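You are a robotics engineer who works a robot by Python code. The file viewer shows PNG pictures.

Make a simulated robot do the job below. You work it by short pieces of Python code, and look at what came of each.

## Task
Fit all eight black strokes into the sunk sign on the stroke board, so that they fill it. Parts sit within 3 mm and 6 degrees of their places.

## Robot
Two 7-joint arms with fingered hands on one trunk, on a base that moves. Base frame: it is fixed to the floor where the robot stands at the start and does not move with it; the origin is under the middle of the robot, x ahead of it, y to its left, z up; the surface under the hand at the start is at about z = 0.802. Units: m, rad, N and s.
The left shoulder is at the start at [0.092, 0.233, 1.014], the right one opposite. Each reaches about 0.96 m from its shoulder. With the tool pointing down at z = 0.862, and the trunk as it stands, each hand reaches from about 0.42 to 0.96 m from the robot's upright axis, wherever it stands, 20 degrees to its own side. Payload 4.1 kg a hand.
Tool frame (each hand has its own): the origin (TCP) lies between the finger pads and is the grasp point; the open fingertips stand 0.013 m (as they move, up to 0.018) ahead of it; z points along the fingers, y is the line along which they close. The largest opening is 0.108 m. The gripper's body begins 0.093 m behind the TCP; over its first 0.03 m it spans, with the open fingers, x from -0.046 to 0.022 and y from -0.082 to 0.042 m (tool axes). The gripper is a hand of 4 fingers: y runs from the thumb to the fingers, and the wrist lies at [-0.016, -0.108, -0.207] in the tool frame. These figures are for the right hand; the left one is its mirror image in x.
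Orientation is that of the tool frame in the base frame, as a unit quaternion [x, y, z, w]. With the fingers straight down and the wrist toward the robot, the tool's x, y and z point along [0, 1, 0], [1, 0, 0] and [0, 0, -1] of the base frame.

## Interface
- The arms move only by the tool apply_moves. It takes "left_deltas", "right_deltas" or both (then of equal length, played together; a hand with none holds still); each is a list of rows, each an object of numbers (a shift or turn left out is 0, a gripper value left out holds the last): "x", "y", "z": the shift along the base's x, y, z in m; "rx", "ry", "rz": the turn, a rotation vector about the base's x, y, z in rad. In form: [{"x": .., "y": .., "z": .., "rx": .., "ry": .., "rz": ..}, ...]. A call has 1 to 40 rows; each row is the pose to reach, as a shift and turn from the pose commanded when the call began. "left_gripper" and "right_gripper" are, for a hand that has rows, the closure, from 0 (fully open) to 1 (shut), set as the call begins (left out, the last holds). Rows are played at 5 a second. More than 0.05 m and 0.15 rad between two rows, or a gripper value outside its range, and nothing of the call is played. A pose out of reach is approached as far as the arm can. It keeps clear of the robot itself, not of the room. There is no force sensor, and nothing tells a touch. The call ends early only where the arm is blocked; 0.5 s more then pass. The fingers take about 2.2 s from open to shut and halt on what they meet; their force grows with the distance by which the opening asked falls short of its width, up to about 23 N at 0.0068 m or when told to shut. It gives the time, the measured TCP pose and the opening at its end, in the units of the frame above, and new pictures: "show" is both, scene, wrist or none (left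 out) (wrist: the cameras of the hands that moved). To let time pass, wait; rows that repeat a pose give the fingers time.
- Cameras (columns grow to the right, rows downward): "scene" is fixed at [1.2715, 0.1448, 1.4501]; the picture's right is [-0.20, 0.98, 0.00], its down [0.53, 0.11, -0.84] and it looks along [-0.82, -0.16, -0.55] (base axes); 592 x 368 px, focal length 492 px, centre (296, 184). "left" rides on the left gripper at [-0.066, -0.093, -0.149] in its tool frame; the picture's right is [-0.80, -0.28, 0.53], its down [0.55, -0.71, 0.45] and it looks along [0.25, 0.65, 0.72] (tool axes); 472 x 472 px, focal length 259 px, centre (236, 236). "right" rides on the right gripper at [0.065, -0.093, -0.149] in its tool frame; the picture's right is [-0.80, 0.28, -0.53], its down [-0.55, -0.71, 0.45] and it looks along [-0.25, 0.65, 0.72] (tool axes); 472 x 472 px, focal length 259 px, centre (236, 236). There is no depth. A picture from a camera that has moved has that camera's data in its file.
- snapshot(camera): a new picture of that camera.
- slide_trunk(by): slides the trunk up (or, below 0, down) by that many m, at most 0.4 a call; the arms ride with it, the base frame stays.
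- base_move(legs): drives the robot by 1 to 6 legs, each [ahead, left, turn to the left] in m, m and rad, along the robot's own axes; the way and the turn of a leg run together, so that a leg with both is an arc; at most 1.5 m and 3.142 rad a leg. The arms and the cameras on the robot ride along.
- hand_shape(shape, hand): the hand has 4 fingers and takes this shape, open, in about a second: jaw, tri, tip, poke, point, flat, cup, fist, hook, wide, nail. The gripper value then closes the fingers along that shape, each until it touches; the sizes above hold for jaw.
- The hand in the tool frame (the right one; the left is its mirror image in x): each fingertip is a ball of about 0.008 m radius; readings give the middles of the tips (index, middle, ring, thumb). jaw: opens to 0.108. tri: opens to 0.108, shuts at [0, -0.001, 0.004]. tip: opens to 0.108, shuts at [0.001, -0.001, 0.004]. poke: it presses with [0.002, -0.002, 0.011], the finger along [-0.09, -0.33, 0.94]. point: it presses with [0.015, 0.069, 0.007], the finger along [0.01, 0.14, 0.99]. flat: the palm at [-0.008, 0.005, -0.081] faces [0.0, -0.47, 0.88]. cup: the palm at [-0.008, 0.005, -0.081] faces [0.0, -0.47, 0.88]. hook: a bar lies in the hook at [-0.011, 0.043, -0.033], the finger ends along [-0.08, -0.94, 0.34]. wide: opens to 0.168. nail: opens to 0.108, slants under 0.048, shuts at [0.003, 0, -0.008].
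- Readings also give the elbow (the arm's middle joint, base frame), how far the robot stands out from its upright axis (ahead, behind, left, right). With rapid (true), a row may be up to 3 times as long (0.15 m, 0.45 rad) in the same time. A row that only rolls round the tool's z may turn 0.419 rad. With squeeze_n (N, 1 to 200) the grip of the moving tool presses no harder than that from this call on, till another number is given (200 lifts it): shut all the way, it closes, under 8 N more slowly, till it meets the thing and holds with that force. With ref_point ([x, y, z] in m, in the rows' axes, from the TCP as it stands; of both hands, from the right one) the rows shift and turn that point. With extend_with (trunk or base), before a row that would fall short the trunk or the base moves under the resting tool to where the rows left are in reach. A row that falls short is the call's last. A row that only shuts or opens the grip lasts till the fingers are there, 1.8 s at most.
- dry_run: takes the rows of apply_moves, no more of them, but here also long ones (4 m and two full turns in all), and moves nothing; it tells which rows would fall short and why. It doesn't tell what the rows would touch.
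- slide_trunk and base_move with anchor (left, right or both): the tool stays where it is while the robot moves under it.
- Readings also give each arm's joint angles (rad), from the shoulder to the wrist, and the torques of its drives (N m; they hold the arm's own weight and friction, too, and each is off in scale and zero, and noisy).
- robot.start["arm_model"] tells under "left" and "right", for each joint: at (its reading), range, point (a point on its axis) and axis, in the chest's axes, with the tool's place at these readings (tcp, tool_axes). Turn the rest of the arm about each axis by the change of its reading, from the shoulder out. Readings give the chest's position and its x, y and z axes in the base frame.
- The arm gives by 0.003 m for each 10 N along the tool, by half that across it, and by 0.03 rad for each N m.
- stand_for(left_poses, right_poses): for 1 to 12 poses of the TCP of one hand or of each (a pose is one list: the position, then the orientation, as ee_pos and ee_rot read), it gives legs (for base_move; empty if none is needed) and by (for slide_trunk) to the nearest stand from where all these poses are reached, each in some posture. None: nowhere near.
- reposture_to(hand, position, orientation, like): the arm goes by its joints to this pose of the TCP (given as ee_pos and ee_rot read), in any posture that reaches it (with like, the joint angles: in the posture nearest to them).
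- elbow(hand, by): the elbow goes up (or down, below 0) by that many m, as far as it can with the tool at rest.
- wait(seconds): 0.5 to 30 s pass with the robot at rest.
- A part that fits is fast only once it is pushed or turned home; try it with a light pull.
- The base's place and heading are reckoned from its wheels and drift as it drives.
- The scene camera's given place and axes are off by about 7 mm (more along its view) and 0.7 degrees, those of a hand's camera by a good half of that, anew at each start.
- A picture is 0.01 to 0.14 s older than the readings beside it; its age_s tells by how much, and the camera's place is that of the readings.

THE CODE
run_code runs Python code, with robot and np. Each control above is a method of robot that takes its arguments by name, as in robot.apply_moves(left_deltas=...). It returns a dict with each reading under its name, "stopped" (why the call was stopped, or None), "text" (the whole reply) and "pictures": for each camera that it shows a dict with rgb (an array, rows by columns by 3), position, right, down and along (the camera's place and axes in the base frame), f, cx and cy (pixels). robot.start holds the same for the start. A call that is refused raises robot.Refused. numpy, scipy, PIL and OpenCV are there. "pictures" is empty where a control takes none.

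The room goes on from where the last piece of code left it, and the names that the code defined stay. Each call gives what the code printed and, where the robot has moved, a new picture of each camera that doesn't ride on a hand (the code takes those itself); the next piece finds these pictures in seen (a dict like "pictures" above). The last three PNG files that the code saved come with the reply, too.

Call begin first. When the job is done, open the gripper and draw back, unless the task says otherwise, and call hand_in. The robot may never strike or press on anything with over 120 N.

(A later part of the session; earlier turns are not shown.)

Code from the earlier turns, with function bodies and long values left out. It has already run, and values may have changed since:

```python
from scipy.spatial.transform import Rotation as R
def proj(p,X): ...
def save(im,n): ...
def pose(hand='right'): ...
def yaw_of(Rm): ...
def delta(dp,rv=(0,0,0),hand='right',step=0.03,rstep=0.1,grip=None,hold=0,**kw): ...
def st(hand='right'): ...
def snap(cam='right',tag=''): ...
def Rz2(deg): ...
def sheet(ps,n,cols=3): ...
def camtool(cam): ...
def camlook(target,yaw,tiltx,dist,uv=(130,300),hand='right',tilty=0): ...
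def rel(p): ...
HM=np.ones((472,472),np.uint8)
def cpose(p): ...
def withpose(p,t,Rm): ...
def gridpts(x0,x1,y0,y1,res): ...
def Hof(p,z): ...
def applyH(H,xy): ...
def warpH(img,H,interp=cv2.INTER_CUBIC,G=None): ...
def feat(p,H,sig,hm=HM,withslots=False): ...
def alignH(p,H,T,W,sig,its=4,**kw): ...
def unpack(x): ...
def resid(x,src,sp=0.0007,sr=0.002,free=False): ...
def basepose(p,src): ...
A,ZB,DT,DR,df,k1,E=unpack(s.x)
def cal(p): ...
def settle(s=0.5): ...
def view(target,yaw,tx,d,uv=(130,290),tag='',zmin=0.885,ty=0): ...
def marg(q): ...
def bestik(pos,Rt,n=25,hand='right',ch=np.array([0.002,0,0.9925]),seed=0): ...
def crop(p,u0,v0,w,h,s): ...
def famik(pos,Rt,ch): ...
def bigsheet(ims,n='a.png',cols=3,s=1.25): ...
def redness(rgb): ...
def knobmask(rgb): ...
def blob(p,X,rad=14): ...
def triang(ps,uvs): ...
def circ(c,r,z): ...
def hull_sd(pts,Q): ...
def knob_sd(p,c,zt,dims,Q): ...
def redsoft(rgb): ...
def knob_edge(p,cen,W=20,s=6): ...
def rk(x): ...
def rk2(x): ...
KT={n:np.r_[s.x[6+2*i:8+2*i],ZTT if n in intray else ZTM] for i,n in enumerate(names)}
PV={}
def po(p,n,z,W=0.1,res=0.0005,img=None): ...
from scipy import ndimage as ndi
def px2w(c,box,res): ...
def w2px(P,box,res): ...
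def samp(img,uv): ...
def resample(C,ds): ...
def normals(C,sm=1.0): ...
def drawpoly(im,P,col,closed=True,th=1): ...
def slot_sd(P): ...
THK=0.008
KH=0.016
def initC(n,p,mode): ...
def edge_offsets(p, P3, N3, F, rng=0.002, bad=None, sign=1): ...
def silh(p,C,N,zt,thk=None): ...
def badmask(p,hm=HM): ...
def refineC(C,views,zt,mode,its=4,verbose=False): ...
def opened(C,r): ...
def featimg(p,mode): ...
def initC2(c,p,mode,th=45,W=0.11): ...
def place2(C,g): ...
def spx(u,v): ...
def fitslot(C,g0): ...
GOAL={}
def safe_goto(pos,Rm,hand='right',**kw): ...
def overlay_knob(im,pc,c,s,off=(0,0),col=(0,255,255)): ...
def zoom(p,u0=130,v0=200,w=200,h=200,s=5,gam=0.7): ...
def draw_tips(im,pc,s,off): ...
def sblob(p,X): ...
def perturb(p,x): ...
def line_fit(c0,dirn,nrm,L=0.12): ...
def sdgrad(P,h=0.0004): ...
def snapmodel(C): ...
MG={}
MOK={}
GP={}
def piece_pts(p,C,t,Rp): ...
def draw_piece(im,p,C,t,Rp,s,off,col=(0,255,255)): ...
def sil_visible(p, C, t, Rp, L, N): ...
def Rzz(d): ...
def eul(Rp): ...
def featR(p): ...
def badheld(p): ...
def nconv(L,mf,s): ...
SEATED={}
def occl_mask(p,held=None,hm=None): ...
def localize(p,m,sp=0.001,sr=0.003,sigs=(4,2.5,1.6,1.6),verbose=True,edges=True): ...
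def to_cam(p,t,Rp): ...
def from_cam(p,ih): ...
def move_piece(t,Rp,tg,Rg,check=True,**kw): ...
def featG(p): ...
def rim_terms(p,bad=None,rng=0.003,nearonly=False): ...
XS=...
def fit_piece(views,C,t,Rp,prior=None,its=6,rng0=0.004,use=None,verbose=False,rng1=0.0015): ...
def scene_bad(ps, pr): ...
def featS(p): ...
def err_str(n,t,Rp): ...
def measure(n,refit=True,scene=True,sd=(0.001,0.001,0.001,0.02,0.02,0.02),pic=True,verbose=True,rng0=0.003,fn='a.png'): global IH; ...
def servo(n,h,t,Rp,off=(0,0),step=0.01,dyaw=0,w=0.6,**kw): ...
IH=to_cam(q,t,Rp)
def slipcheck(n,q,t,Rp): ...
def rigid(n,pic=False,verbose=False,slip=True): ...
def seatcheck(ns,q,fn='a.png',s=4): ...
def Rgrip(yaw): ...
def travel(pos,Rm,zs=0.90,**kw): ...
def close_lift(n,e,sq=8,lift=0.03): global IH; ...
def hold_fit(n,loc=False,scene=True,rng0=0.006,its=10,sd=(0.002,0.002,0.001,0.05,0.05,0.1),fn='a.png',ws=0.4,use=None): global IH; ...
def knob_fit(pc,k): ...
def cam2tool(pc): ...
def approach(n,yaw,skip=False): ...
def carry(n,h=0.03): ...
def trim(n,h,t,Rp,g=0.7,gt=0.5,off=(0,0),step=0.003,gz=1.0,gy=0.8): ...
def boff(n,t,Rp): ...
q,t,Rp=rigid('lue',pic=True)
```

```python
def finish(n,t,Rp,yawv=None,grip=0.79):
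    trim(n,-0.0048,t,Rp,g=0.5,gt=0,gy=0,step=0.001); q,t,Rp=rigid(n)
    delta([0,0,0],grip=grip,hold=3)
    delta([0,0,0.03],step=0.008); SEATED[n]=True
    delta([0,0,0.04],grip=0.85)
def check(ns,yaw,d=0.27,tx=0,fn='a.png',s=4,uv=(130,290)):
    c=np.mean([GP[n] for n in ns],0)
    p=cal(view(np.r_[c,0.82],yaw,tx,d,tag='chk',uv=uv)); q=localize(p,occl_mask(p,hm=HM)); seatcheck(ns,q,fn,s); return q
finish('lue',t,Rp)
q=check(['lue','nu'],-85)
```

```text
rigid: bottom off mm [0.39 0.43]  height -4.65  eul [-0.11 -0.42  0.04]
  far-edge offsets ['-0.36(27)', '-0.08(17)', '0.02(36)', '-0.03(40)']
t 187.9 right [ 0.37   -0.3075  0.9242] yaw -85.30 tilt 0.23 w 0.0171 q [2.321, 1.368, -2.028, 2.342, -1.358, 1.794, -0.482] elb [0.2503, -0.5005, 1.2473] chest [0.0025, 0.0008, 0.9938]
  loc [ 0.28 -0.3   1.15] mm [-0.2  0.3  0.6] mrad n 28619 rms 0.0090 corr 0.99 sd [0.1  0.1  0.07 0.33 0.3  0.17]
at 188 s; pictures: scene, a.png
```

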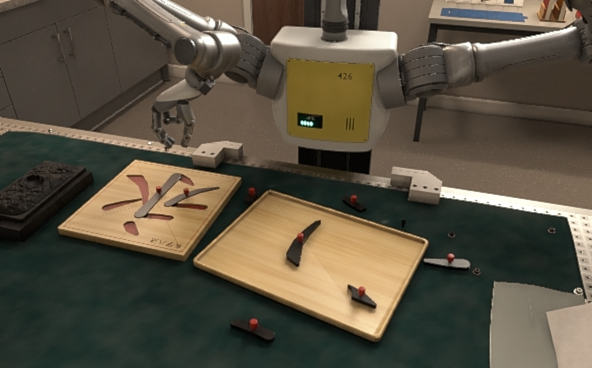

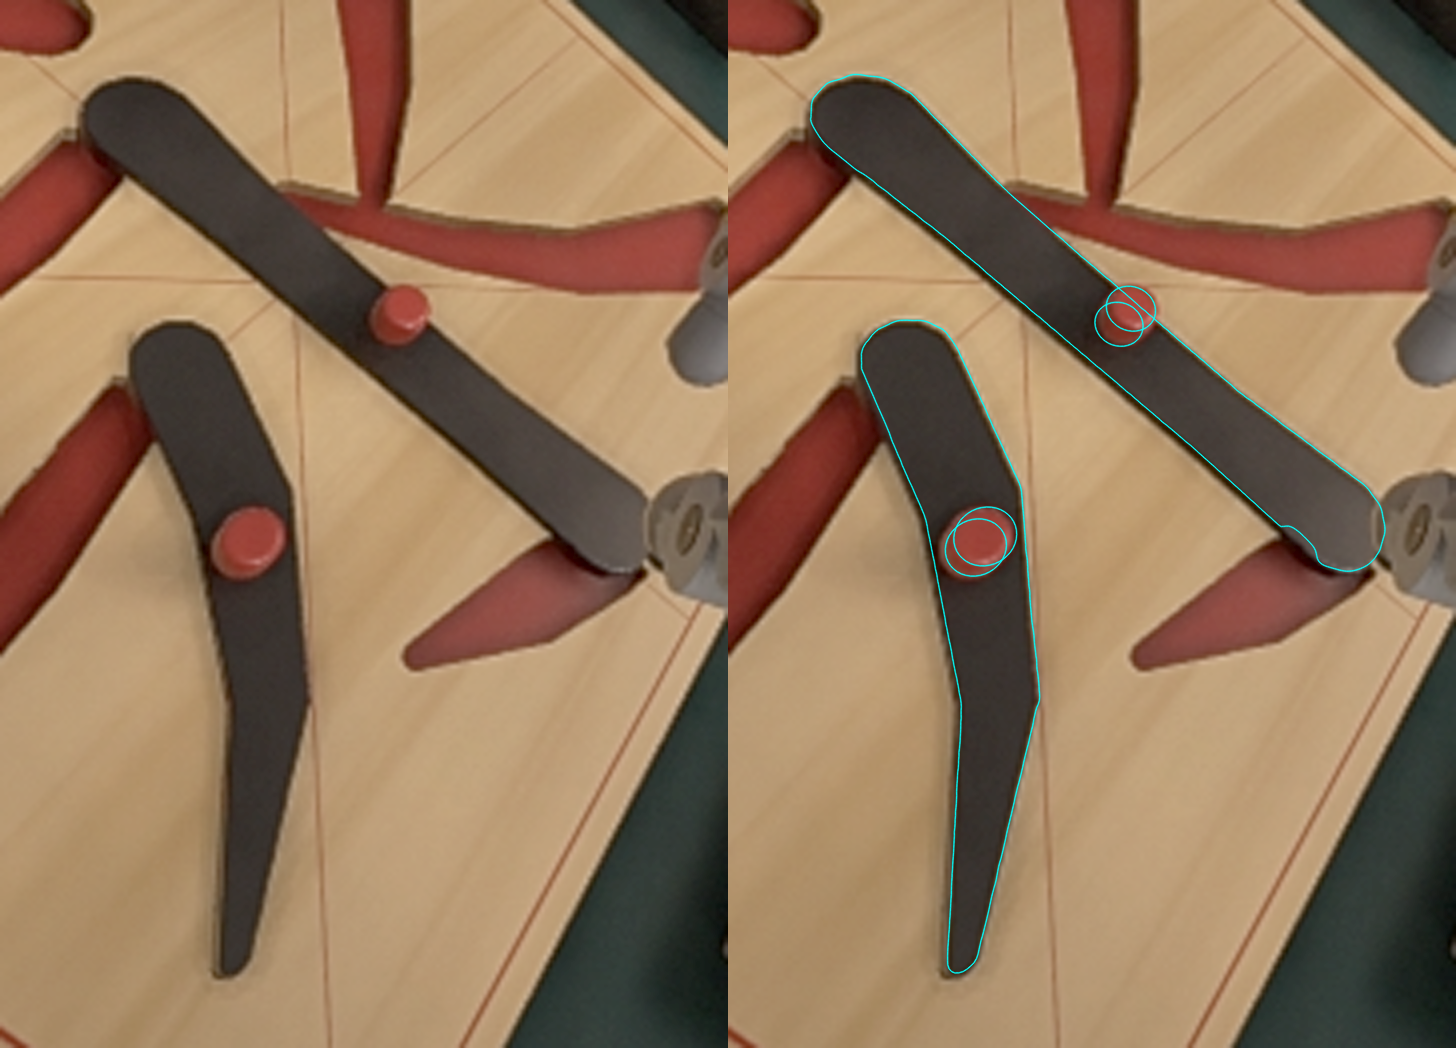

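```python
e=approach('na',12)
assert np.linalg.norm(e)<0.003
close_lift('na',e)
q,t,Rp=hold_fit('na',rng0=0.01,its=12)
```

```text
knob shift [-0.22  1.01  0.  ] res 0.24
t 196.8 right [0.528  0.0058 0.8337] yaw 11.70 tilt 5.22 w 0.029 q [2.032, 0.761, -1.758, 2.072, -2.021, 1.051, -1.382] elb [0.4092, -0.3193, 1.2107] chest [0.003, 0.002, 0.9931]
residual [0.33 0.   0.25] res 0.25
t 201.8 right [0.5273 0.0078 0.8624] yaw 11.70 tilt 5.22 w 0.0036 q [2.073, 0.798, -1.737, 2.061, -1.944, 1.051, -1.449] elb [0.3984, -0.3303, 1.2285] chest [0.003, 0.002, 0.9931]
[[0.0093, 0.0069, 0.0041], [-0.0097, 0.0087, 0.0038], [-0.0272, -0.0049, -0.0708], [0.001, -0.0109, 0.0028]]
  fit n [174] mad 0.06 mm grow [0.03] sd mm [0.55 0.25 0.94] deg [1.07 1.79 0.24]
  wrist: bottom off mm [127.71 403.72]  height 19.53  eul [ -3.36  -2.64 123.63]
  fit n [172, 244] mad 0.15 mm grow [ 0.05 -0.14] sd mm [0.29 0.12 0.43] deg [0.58 0.55 0.12]
  both:  bottom off mm [127.93 403.55]  height 20.11  eul [ -3.61  -2.14 123.6 ]
  change mm [ 2.18 -0.18  0.86] deg [ 3.86 -1.61 -6.03]  knob in tool [-2.4  2.1  3.3] up [-0.027   0.041  -0.9988]
at 202 s; pictures: scene, b.png, a.png
```

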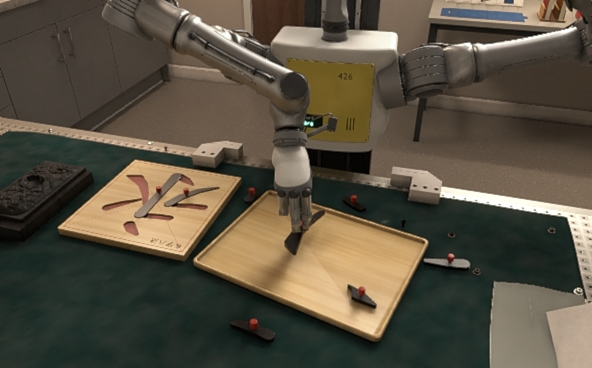

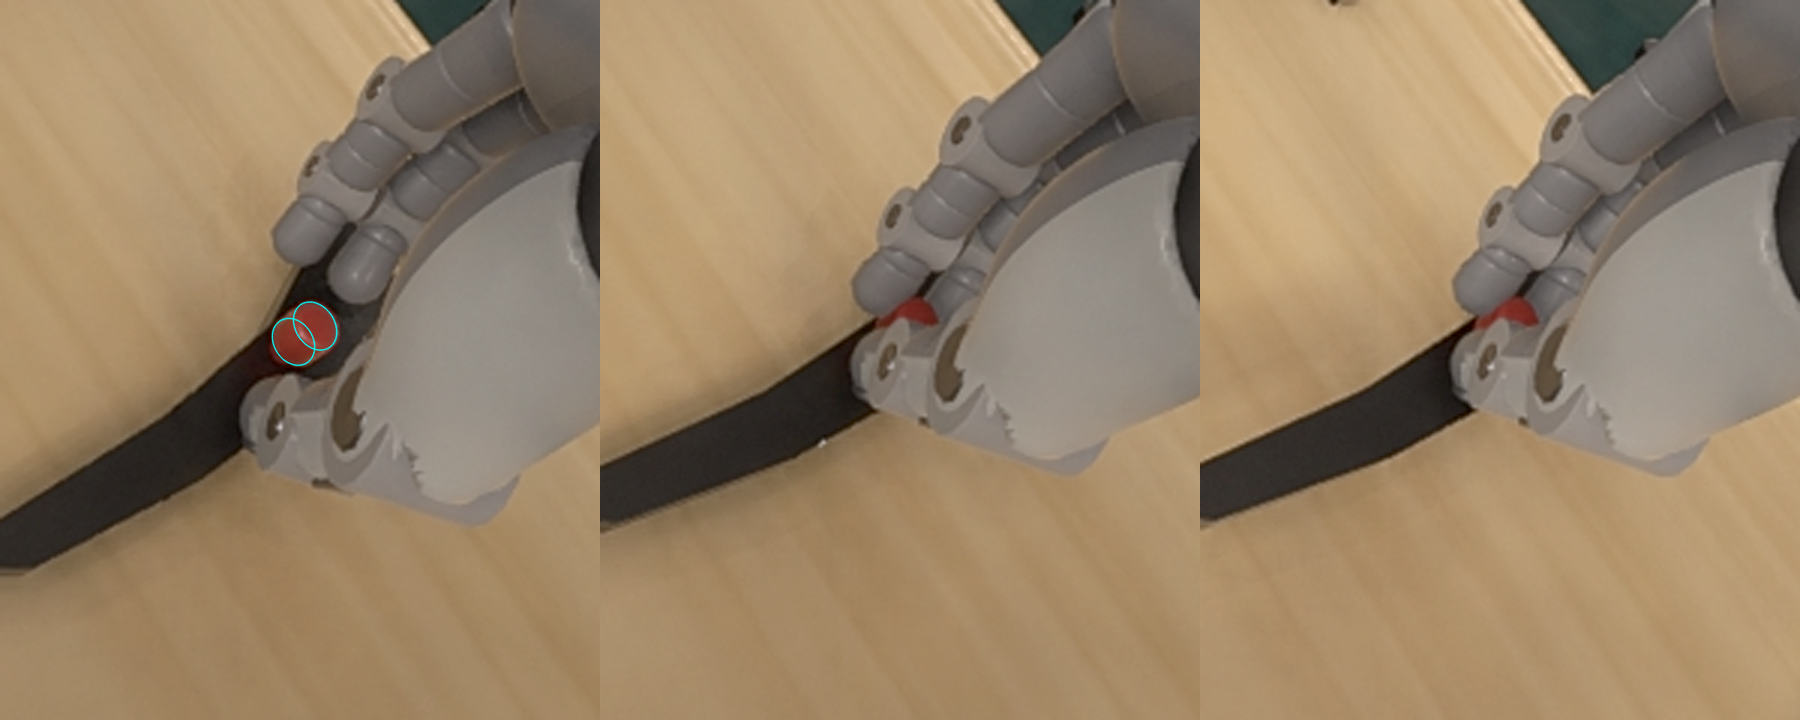

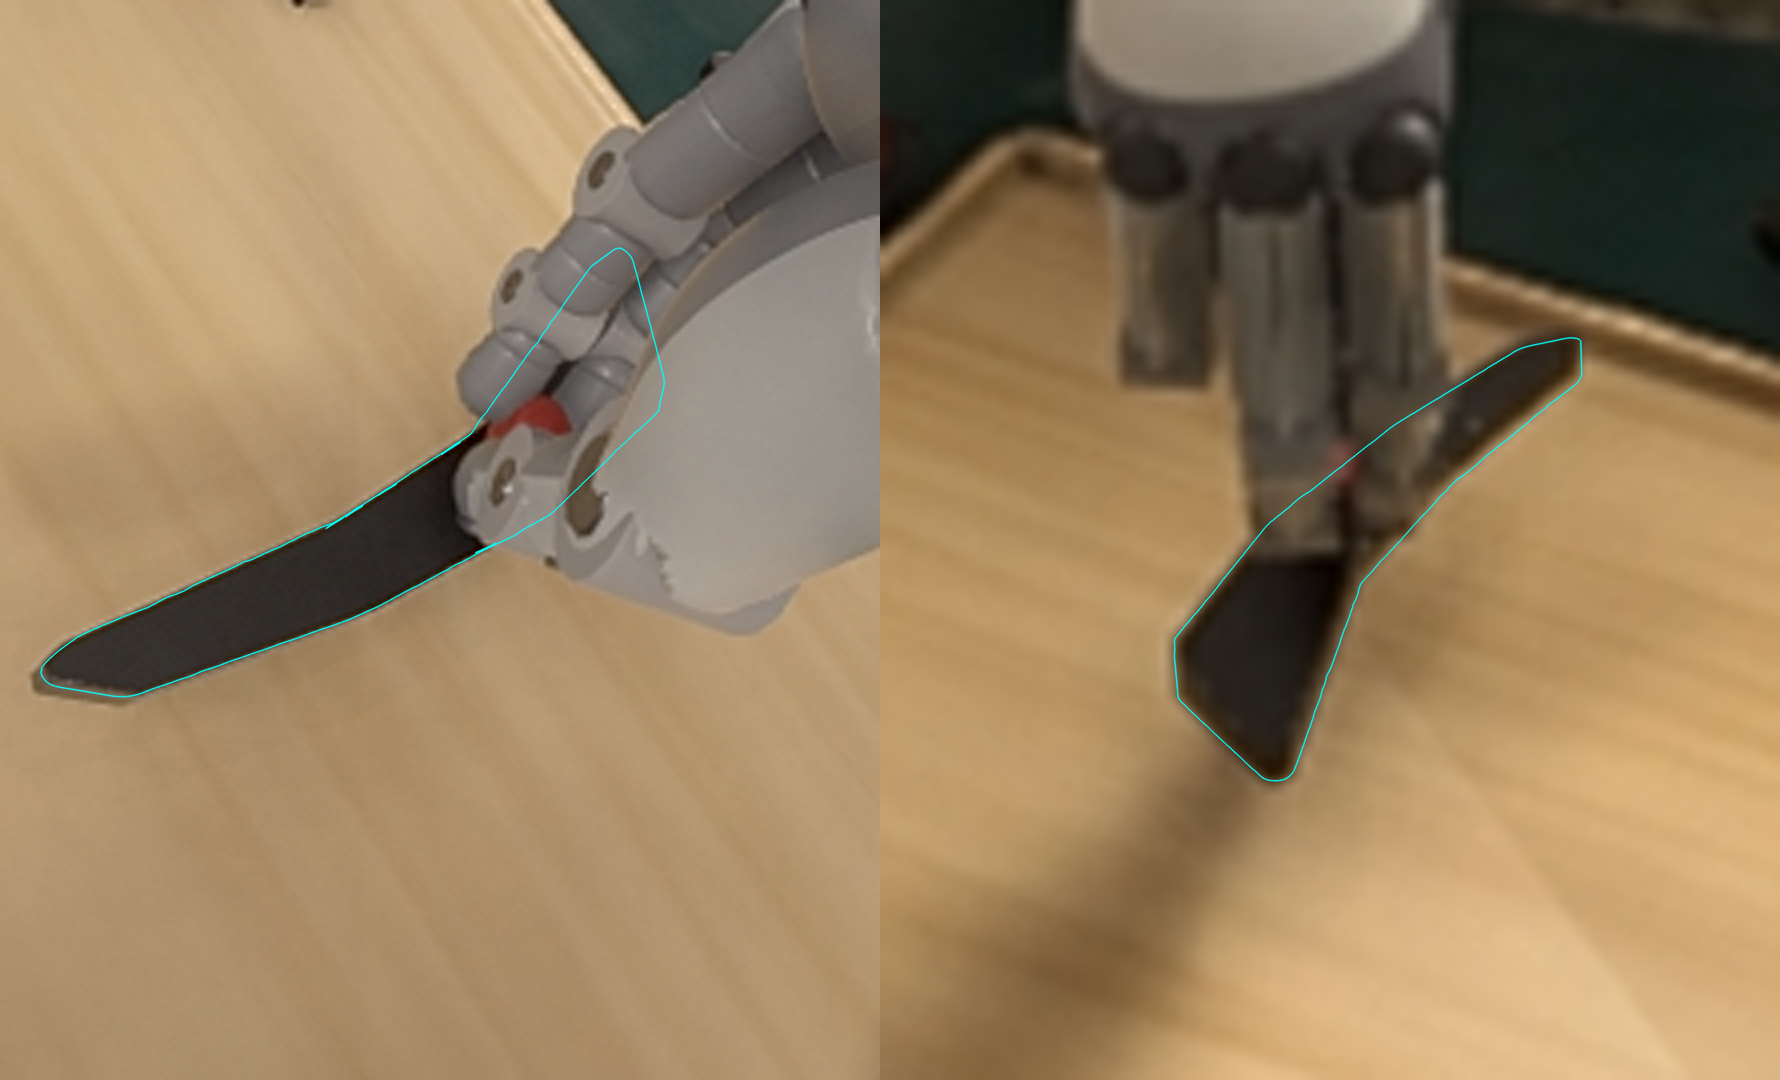

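```python
def featR(p): return np.sqrt(p['rgb'][...,0].astype(np.float32)+10)*0+p['rgb'][...,0].astype(np.float32)
def flatfit(n,p,k,th,use=None,hm=HM,verbose=False,rng0=0.003):
    t0=k-[0,0,KH]; Rq=Rzz(th)
    return fit_piece([(p,featR(p),badmask(p,hm),1)],MG[n],t0,Rq,prior=(t0,Rq,[0.003,0.003,0.0001,1e-4,1e-4,0.2]),use=MOK[n] if use is None else use,verbose=verbose,rng0=rng0,its=7)
def refine_cut(n,views,k,th):
    C=MG[n].copy(); cut=~MOK[n]; poses=[flatfit(n,p,k,th,verbose=True)[:2] for p in views]
    for t,Rp in poses: print('   ',t,eul(Rp))
    for it in range(4):
        N2=normals(C,1.5); num=np.zeros(len(C)); den=np.zeros(len(C))
        for p,(t,Rp) in zip(views,poses):
            L,N,f=piece_pts(p,C,t,Rp); off,g=edge_offsets(p,L@Rp.T+t,N@Rp.T,featR(p),0.002,badmask(p)); g=g*sil_visible(p,C,t,Rp,L,N)
            w=np.clip(g/np.percentile(g[g>0],70),0,1)**2*np.where(f,0.3,1); gr=np.median(off[(w>0.25)&MOK[n]]); num+=(off-gr)*w; den+=w
        off=ndi.gaussian_filter1d(num,1,mode='wrap')/(ndi.gaussian_filter1d(den,1,mode='wrap')+0.05)
        C[cut]+=(N2*off[:,None])[cut]; C[cut]=ndi.gaussian_filter1d(C,0.7,axis=0,mode='wrap')[cut]
    print('  cut change mm',np.round(1000*np.linalg.norm(C-MG[n],axis=1)[cut],1))
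    tiles=[]
    for p,(t,Rp) in zip(views,poses):
        c=proj(p,np.r_[C[cut].mean(0),-0.004]@Rp.T+t); o=np.clip(np.round(c).astype(int)-30,0,412); im=zoom(p,o[0],o[1],60,60,8); draw_piece(im,p,MG[n],t,Rp,8,o,(255,255,0)); draw_piece(im,p,C,t,Rp,8,o); tiles.append(im)
    return C,tiles
Cna,t1=refine_cut('na',[p for p in PV['na'] if p['i'] in (19,20,21)],KT['na'],-GOAL['na'][2])
Chk,t2=refine_cut('hook',[p for p in PV['hook'] if p['i'] in (24,25,26)],KT['hook'],-GOAL['hook'][2])
sheet(t1+t2,'b.png',3)
MG['na']=Cna; MG['hook']=Chk
ALL=lambda n:np.ones(len(MG[n]),bool)
q,t,Rp=hold_fit('na',rng0=0.003,its=6,use=ALL('na'))
```

```text
fit n [403] mad 0.06 mm grow [0.1] sd mm [0.13 0.06 0.1 ] deg [0.01 0.01 0.06]
  fit n [396] mad 0.08 mm grow [0.13] sd mm [0.15 0.04 0.1 ] deg [0.01 0.01 0.06]
  fit n [379] mad 0.08 mm grow [0.12] sd mm [0.15 0.05 0.1 ] deg [0.01 0.01 0.07]
    [0.5285 0.0058 0.8177] [ -0.      -0.     129.6486]
    [0.5286 0.0052 0.8177] [ -0.       0.     129.4171]
    [0.5286 0.005  0.8177] [  0.       0.     129.5012]
  cut change mm [0.1 0.  0.  0.  0.  0.  0.  0.  0.  0.  0.  0.  0.  0.1 0.3 0.2 0.2 0.1 0.1 0.  0.  0.  0.  0.  0.  0.  0.1 0.1 0.1 0.2 0.2 0.2 0.1 0.1]
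  fit n [118] mad 0.05 mm grow [0.06] sd mm [0.11 0.18 0.1 ] deg [0.01 0.01 0.21]
  fit n [111] mad 0.06 mm grow [0.06] sd mm [0.12 0.19 0.1 ] deg [0.01 0.01 0.22]
  fit n [110] mad 0.06 mm grow [0.04] sd mm [0.13 0.21 0.1 ] deg [0.01 0.01 0.25]
    [0.6515 0.1387 0.8177] [0.    0.    4.049]
    [0.6512 0.1383 0.8177] [ 0.     -0.      3.9856]
    [0.6513 0.1385 0.8177] [-0.      0.      4.2353]
  cut change mm [0.2 0.3 0.2 0.1 0.  0.1 0.2 0.2 0.2 0.2 0.1 0.1 0.1 0.2 0.2 0.3 0.3 0.3 0.2 0.2 0.2 0.2 0.2 0.2 0.2 0.2 0.2 0.2 0.2 0.2 0.2 0.1 0.1 0.1 0.2 0.2 0.2 0.2 0.1
 0.1 0.  0.1 0.2 0.1]
  fit n [209] mad 0.07 mm grow [0.11] sd mm [0.47 0.22 0.94] deg [1.05 1.76 0.24]
  wrist: bottom off mm [127.02 403.96]  height 20.38  eul [ -4.26  -1.24 123.45]
  fit n [209, 252] mad 0.11 mm grow [ 0.06 -0.31] sd mm [0.24 0.11 0.34] deg [0.51 0.35 0.1 ]
  both:  bottom off mm [126.55 404.13]  height 21.28  eul [ -3.72  -2.36 123.6 ]
  change mm [-1.38  0.55  1.16] deg [ 0.24  0.03 -0.  ]  knob in tool [-1.6  0.9  2.1] up [-0.0313  0.0407 -0.9987]
at 202 s; pictures: b.png, a.png
```

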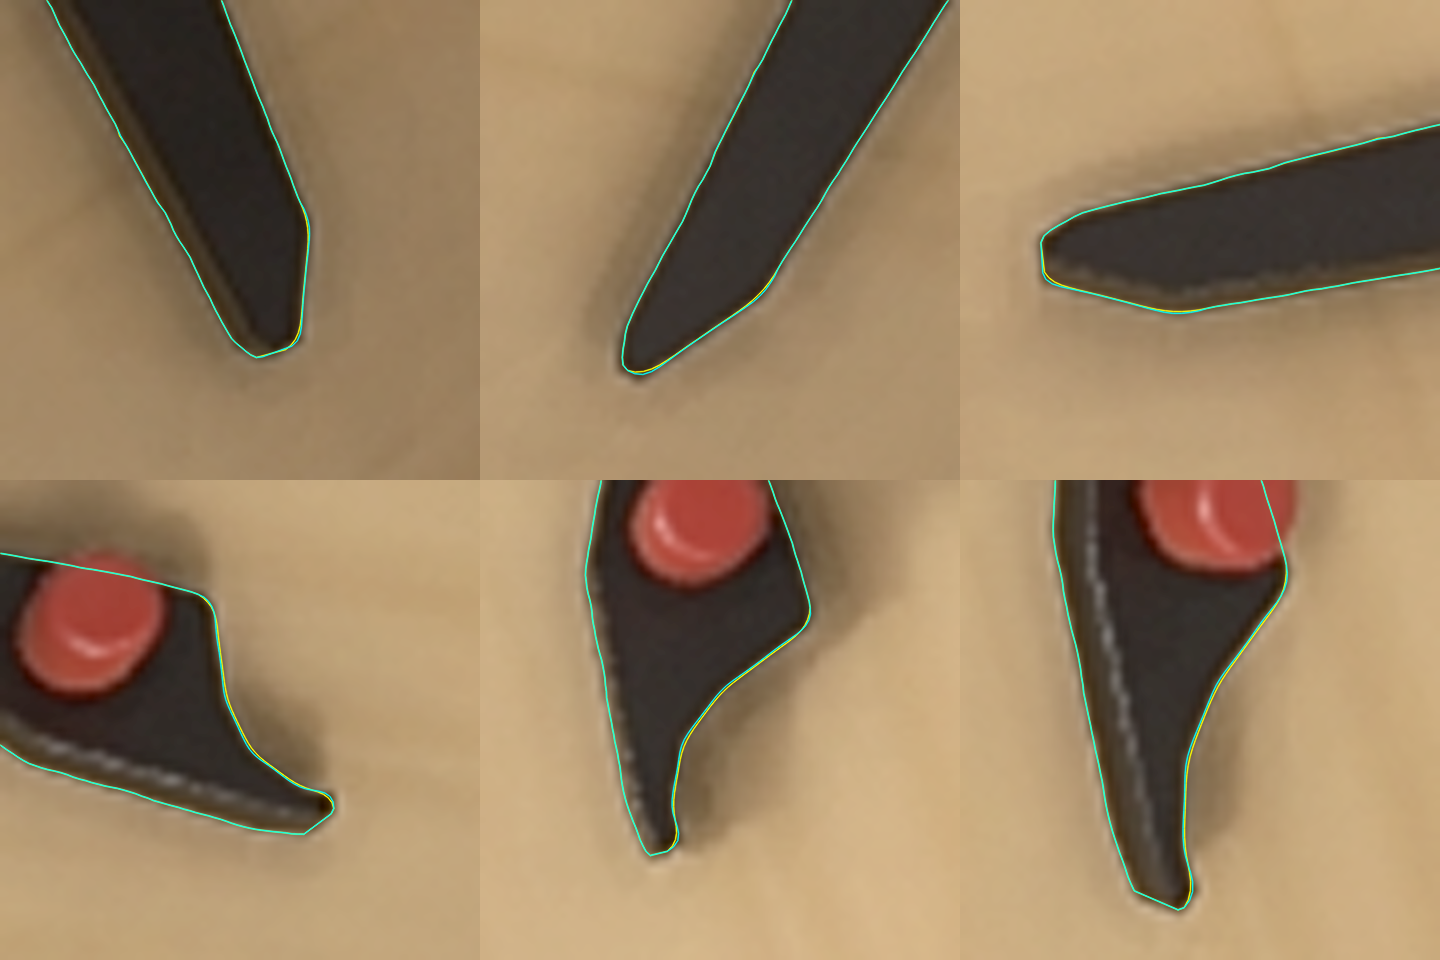

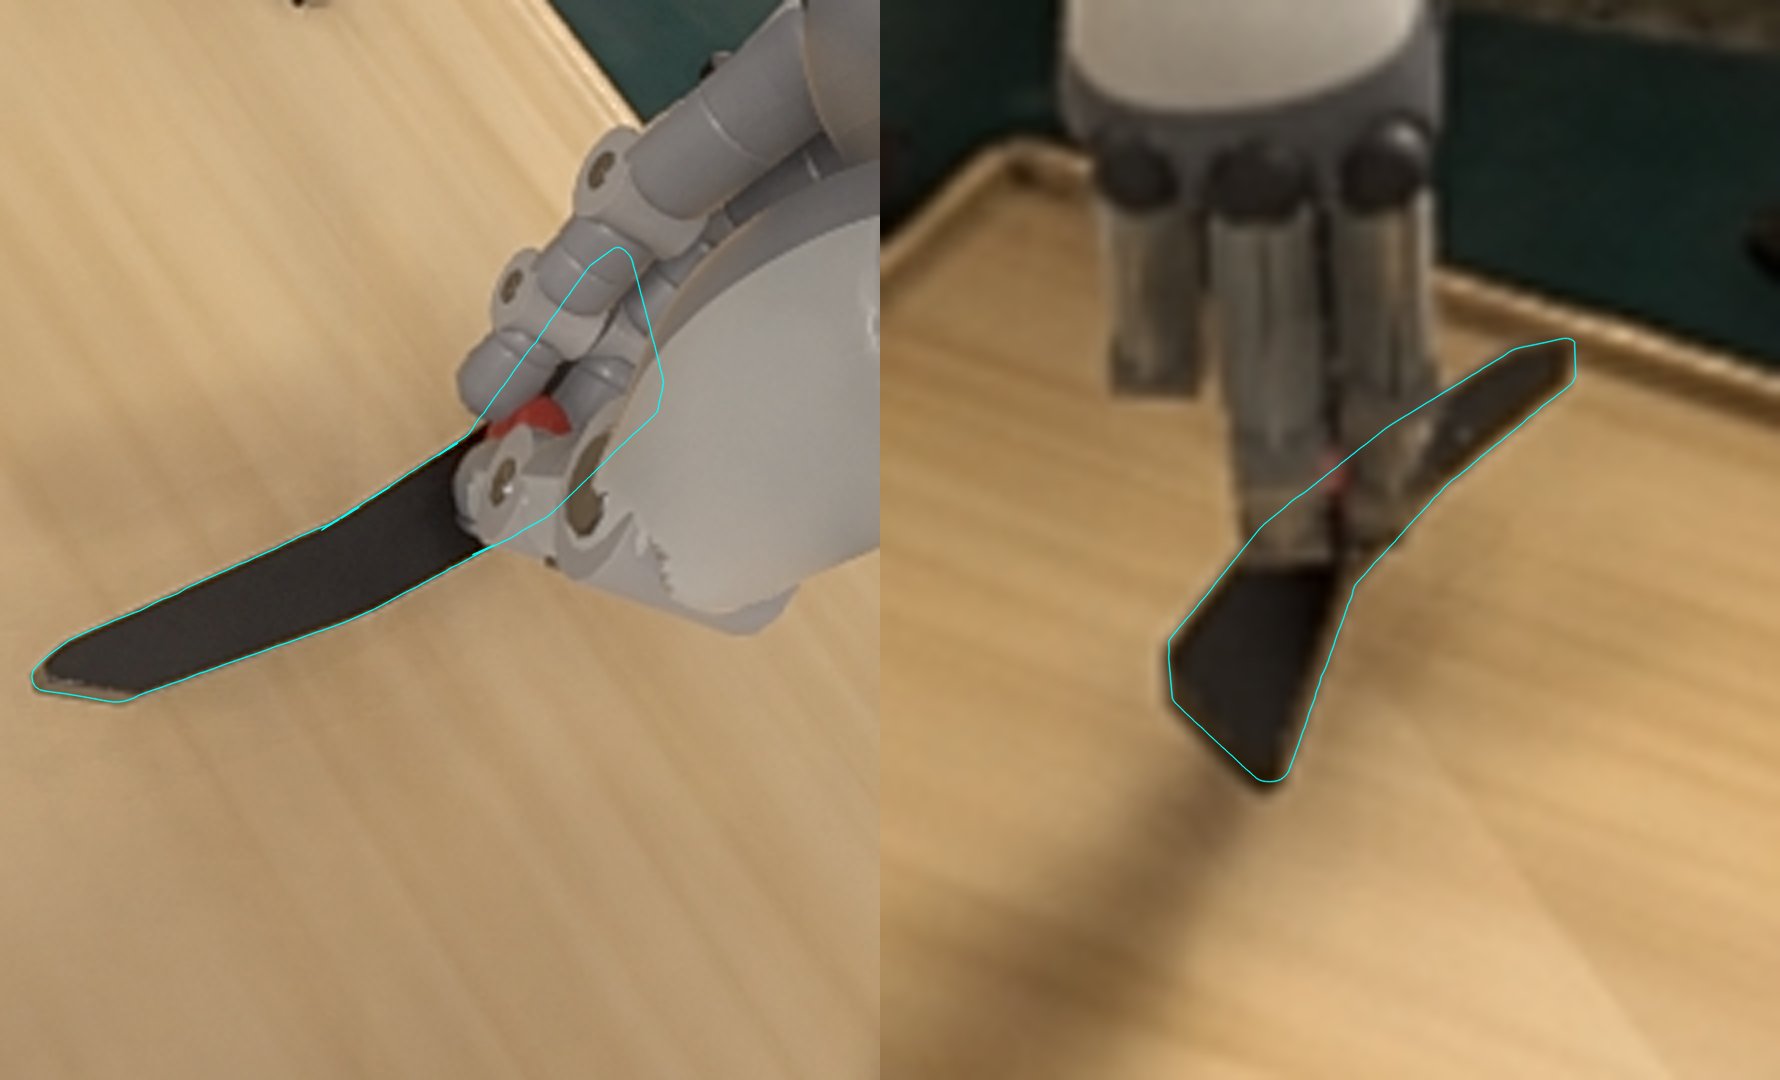

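```python
carry('na')
q,t,Rp=hold_fit('na',loc=True,rng0=0.004,its=7,fn='b.png',use=ALL('na'))
trim('na',0.014,t,Rp,g=1,gt=0.8,gy=1,step=0.008); st()
q,t,Rp=hold_fit('na',loc=True,rng0=0.002,its=4,sd=(0.001,0.001,0.001,0.02,0.02,0.02),use=ALL('na'))
```

```text
t 210.4 right [ 0.4051 -0.3965  0.8909] yaw -111.92 tilt 3.16 w 0.0043 q [2.197, 1.452, -2.182, 2.084, -1.401, 1.862, -0.401] elb [0.2438, -0.5269, 1.2117] chest [0.0033, -0.0, 0.993]
t 212.5 right [ 0.4042 -0.3961  0.8698] yaw -111.34 tilt 2.60 w 0.0039 q [2.154, 1.447, -2.183, 2.103, -1.428, 1.815, -0.377] elb [0.2504, -0.5271, 1.2069] chest [0.0033, -0.0001, 0.993]
  loc [-0.05  1.24  0.66] mm [-1.1  0.4  0.3] mrad n 16150 rms 0.0141 corr 0.97 sd [0.13 0.16 0.11 0.67 0.57 0.38]
  fit n [158] mad 0.07 mm grow [0.15] sd mm [0.58 0.33 0.95] deg [1.11 2.13 0.2 ]
  wrist: bottom off mm [-0.16  0.24]  height 29.81  eul [-1.62 -3.13 -0.12]
  fit n [158, 183] mad 0.10 mm grow [0.15 0.24] sd mm [0.42 0.26 0.92] deg [0.8  1.26 0.16]
  both:  bottom off mm [-0.07  0.26]  height 29.79  eul [-1.63 -3.48 -0.1 ]
  change mm [-0.7  -0.8   0.23] deg [-1.73 -3.22 -0.54]  knob in tool [-2.7  0.3  1. ] up [-0.0946  0.0312 -0.995 ]
t 213.9 right [ 0.4042 -0.3955  0.8535] yaw -111.11 tilt 5.15 w 0.0036 q [2.107, 1.429, -2.189, 2.072, -1.419, 1.792, -0.417] elb [0.2579, -0.5237, 1.1999] chest [0.0033, -0.0001, 0.993]
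  loc [0.54 0.28 0.46] mm [-0.5 -1.  -0.3] mrad n 15532 rms 0.0156 corr 0.97 sd [0.11 0.15 0.1  0.62 0.53 0.4 ]
  fit n [125] mad 0.12 mm grow [0.23] sd mm [0.6  0.41 0.93] deg [0.97 1.07 0.21]
  wrist: bottom off mm [ 1.01 -0.16]  height 13.73  eul [-0.21 -0.72  0.85]
  fit n [125, 188] mad 0.21 mm grow [0.23 0.29] sd mm [0.6  0.41 0.89] deg [0.95 1.02 0.2 ]
  both:  bottom off mm [ 0.97 -0.14]  height 13.62  eul [-0.18 -0.59  0.83]
  change mm [ 0.75  0.23 -0.22] deg [ 0.16 -0.06  0.92]  knob in tool [-0.3  1.   0.8] up [-0.0938  0.0346 -0.995 ]
at 214 s; pictures: scene, b.png, a.png
```

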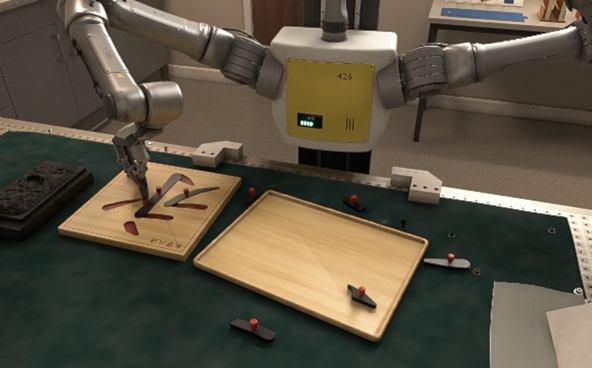

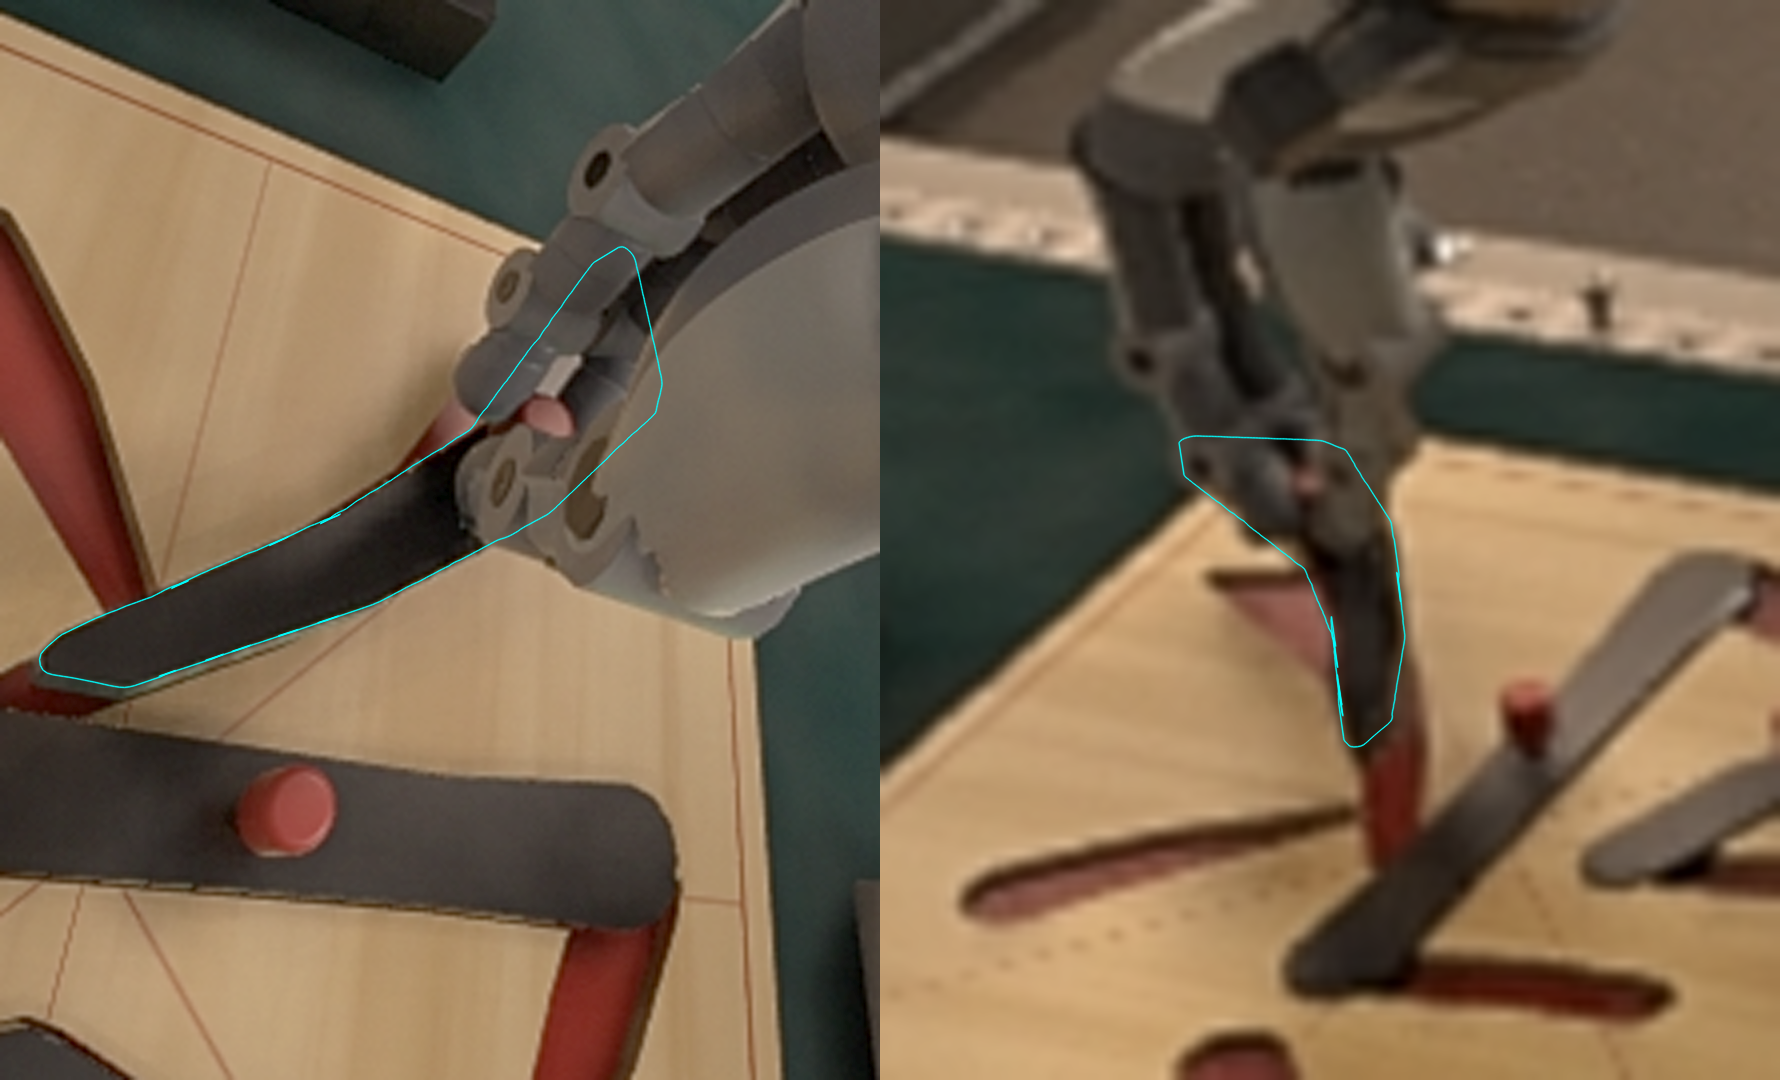

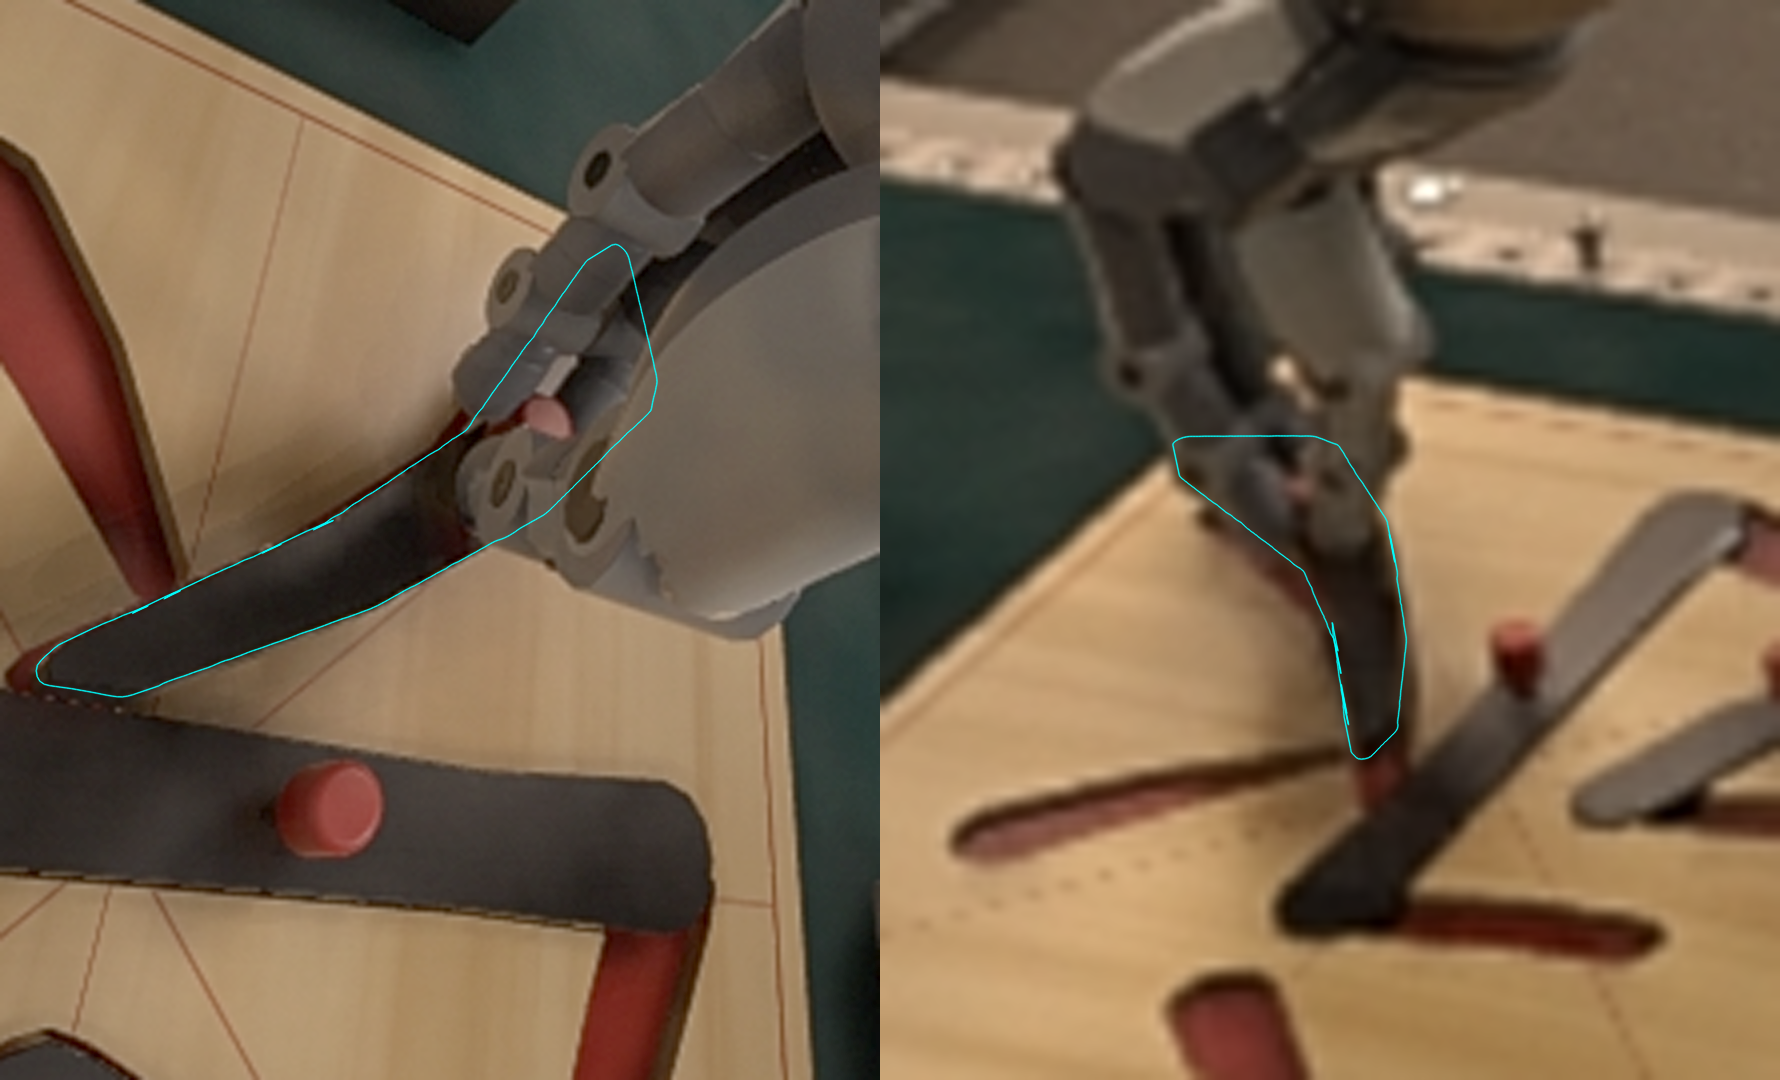

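```python
def hold_fit(n,loc=False,scene=True,rng0=0.006,its=10,sd=(0.002,0.002,0.001,0.05,0.05,0.1),fn='a.png',ws=0.4,use=None,keep=True):
    global IH
    q=cal(snap('right','hold_'+n)); t,Rp=from_cam(q,IH)
    if loc: q=localize(q,occl_mask(q,(MG[n],t,Rp)),verbose=False); t,Rp=from_cam(q,IH)
    ps=perturb(snap('scene'),XS); t0,R0_=t.copy(),Rp.copy(); use=ALL(n) if use is None else use
    t,Rp,_=fit_piece([(q,featR(q),badheld(q),1)],MG[n],t,Rp,prior=(t0,R0_,sd),its=its,rng0=rng0,use=use,verbose=True); print('  wrist:',err_str(n,t,Rp))
    if scene:
        t,Rp,_=fit_piece([(q,featR(q),badheld(q),1),(ps,featS(ps),scene_bad(ps,q),ws)],MG[n],t,Rp,prior=(t0,R0_,sd),its=5,rng0=0.002,use=use,verbose=True); print('  both: ',err_str(n,t,Rp))
    tp,tR=cam2tool(q)
    print('  change mm',np.round((t-t0)*1000,2),'deg',np.round(np.degrees(R.from_matrix(Rp@R0_.T).as_rotvec()),2),' knob in tool',np.round(tR.T@(t+Rp[:,2]*0.0115-tp)*1000,1),'up',tR.T@Rp[:,2],'yaw rel %.2f'%(eul(Rp)[2]-yaw_of(tR)))
    if keep: IH=to_cam(q,t,Rp)
    if fn:
        im=zoom(q,100,200,200,216,4); draw_piece(im,q,MG[n],t,Rp,4,(100,200))
        u,v=np.round(proj(ps,t)).astype(int); o=(max(u-45,0),min(v-54,260)); i2=crop(ps,o[0],o[1],90,108,8); draw_piece(i2,ps,MG[n],t,Rp,8,o); save(np.hstack([im,i2]),fn)
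    return q,t,Rp
delta([0,0,0.025],step=0.01)
t,Rp=from_cam(cal(snap('right')),IH)
move_piece(t,Rp,np.array([0.545,-0.315,ZB+0.032+THK]),Rzz(60),step=0.02,rstep=0.07); settle(1); st()
q,t,Rp=hold_fit('na',loc=True,rng0=0.004,its=8)
```

```text
t 220.3 right [ 0.5457 -0.3138  0.8724] yaw -52.15 tilt 5.64 w 0.0041 q [2.122, 1.229, -2.047, 1.986, -1.737, 1.485, -1.197] elb [0.3099, -0.4713, 1.2254] chest [0.0036, 0.0002, 0.9929]
  fit n [212] mad 0.07 mm grow [0.04] sd mm [0.11 0.57 0.93] deg [1.92 0.54 0.12]
  wrist: bottom off mm [140.76  81.73]  height 32.29  eul [ 1.28  2.67 58.82]
  fit n [213, 267] mad 0.09 mm grow [0.09 0.18] sd mm [0.1  0.25 0.32] deg [0.28 0.53 0.11]
  both:  bottom off mm [140.65  81.07]  height 30.70  eul [ 1.25  3.02 58.75]
  change mm [-0.38 -0.01 -1.5 ] deg [-2.24  2.66 -1.23]  knob in tool [-0.4  0.7  2.8] up [-0.0339  0.0342 -0.9988] yaw rel 110.84
at 220 s; pictures: scene, a.png
```

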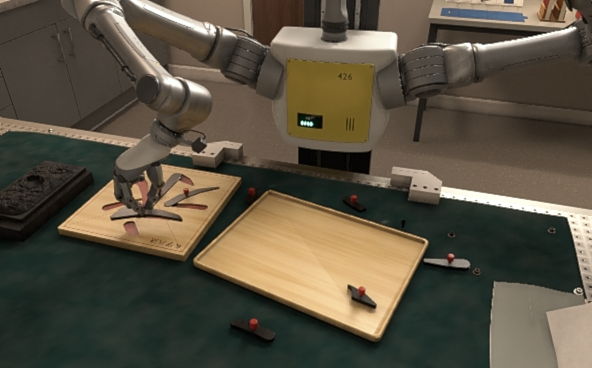

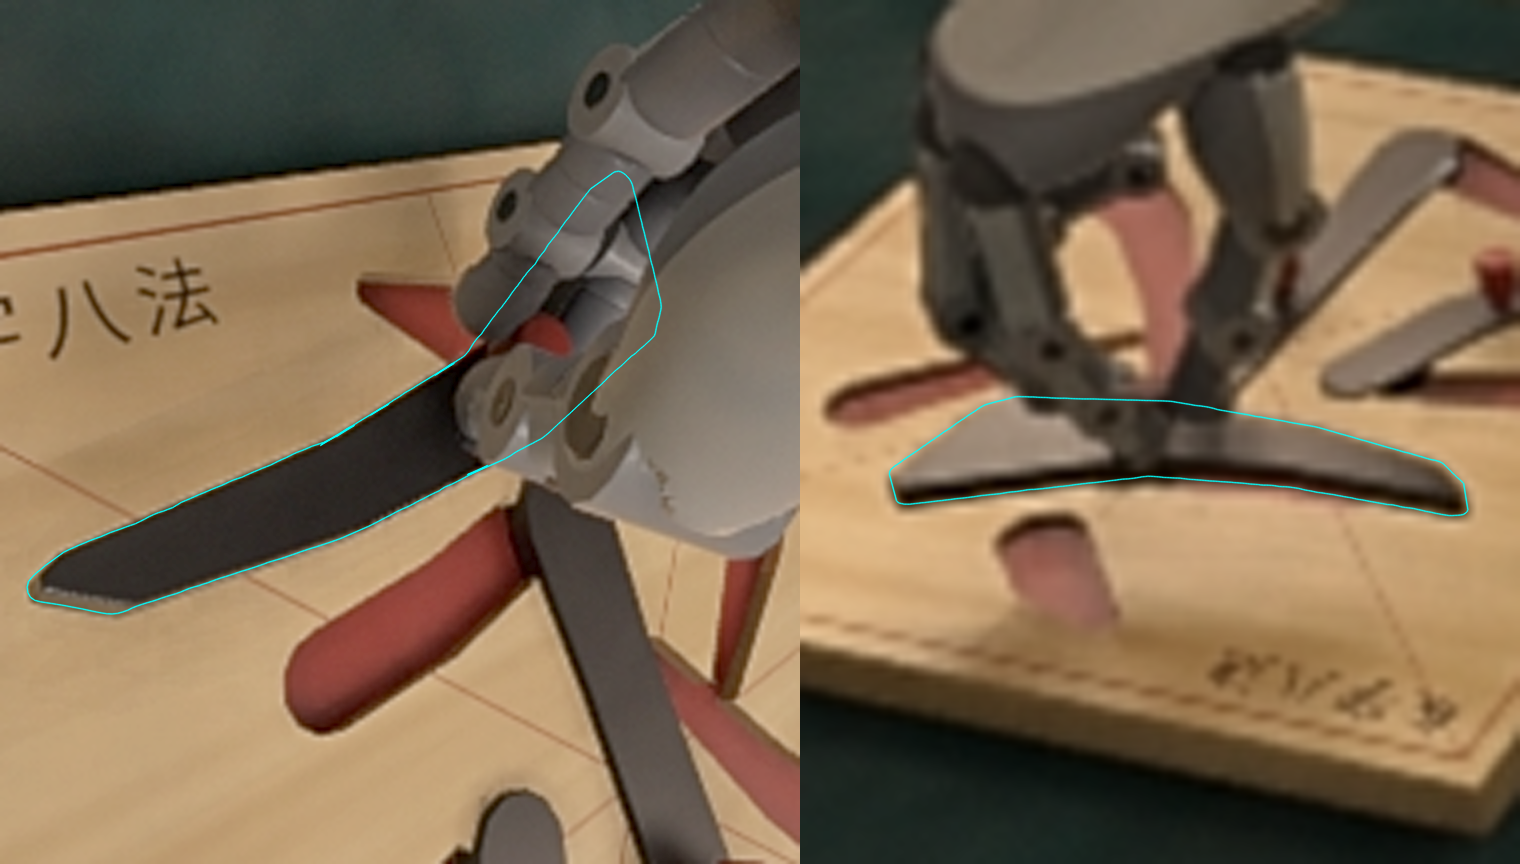

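```python
IHgood=IH
move_piece(t,Rp,np.r_[GP['na'],ZB+0.032+THK],np.eye(3),step=0.015,rstep=0.06); settle(1); st()
q,t,Rp=hold_fit('na',loc=True,rng0=0.002,its=4,scene=False,sd=(0.0001,0.0001,0.0001,0.005,0.005,0.02),use=MOK['na'],fn='b.png',keep=False)
q,t,Rp=rigid('na')
trim('na',0.012,t,Rp,g=1,gt=0.8,gy=1,step=0.008); st()
q,t,Rp=hold_fit('na',loc=True,rng0=0.002,its=4,scene=False,sd=(0.0001,0.0001,0.0001,0.005,0.005,0.02),use=MOK['na'],fn=None,keep=False)
q,t,Rp=rigid('na',pic=True)
```

```text
t 225.8 right [ 0.4039 -0.3973  0.8733] yaw -110.75 tilt 3.24 w 0.004 q [2.164, 1.45, -2.185, 2.096, -1.424, 1.826, -0.405] elb [0.2443, -0.5267, 1.2065] chest [0.0033, -0.0001, 0.9929]
  fit n [155] mad 0.11 mm grow [0.05] sd mm [0.09 0.08 0.1 ] deg [0.27 0.28 0.1 ]
  wrist: bottom off mm [ 0.11 -0.52]  height 31.98  eul [-0.26  0.36  0.34]
  change mm [ 0.   -0.04  0.01] deg [-0.1  -0.07  0.23]  knob in tool [-0.4  0.7  2.8] up [-0.0356  0.0329 -0.9988] yaw rel 111.10
  rigid: bottom off mm [ 0.1  -0.47]  height 31.97  eul [-0.16  0.43  0.11]
  far-edge offsets ['-', '-', '0.15(59)', '-0.28(19)']
t 227.9 right [ 0.4039 -0.3961  0.8537] yaw -110.75 tilt 2.78 w 0.0044 q [2.119, 1.438, -2.189, 2.11, -1.449, 1.782, -0.37] elb [0.2551, -0.5272, 1.2016] chest [0.0033, -0.0001, 0.9929]
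  fit n [111] mad 0.11 mm grow [0.09] sd mm [0.09 0.09 0.1 ] deg [0.28 0.28 0.12]
  wrist: bottom off mm [0.25 0.09]  height 12.05  eul [-0.09  0.    1.38]
  change mm [ 0.02 -0.04  0.  ] deg [ 0.01 -0.    1.26]  knob in tool [-0.4  0.7  2.8] up [-0.0339  0.0343 -0.9988] yaw rel 112.13
  rigid: bottom off mm [0.23 0.13]  height 12.05  eul [-0.1   0.01  0.11]
  far-edge offsets ['-', '-', '0.43(39)', '-0.74(7)']
at 228 s; pictures: scene, b.png, a.png
```

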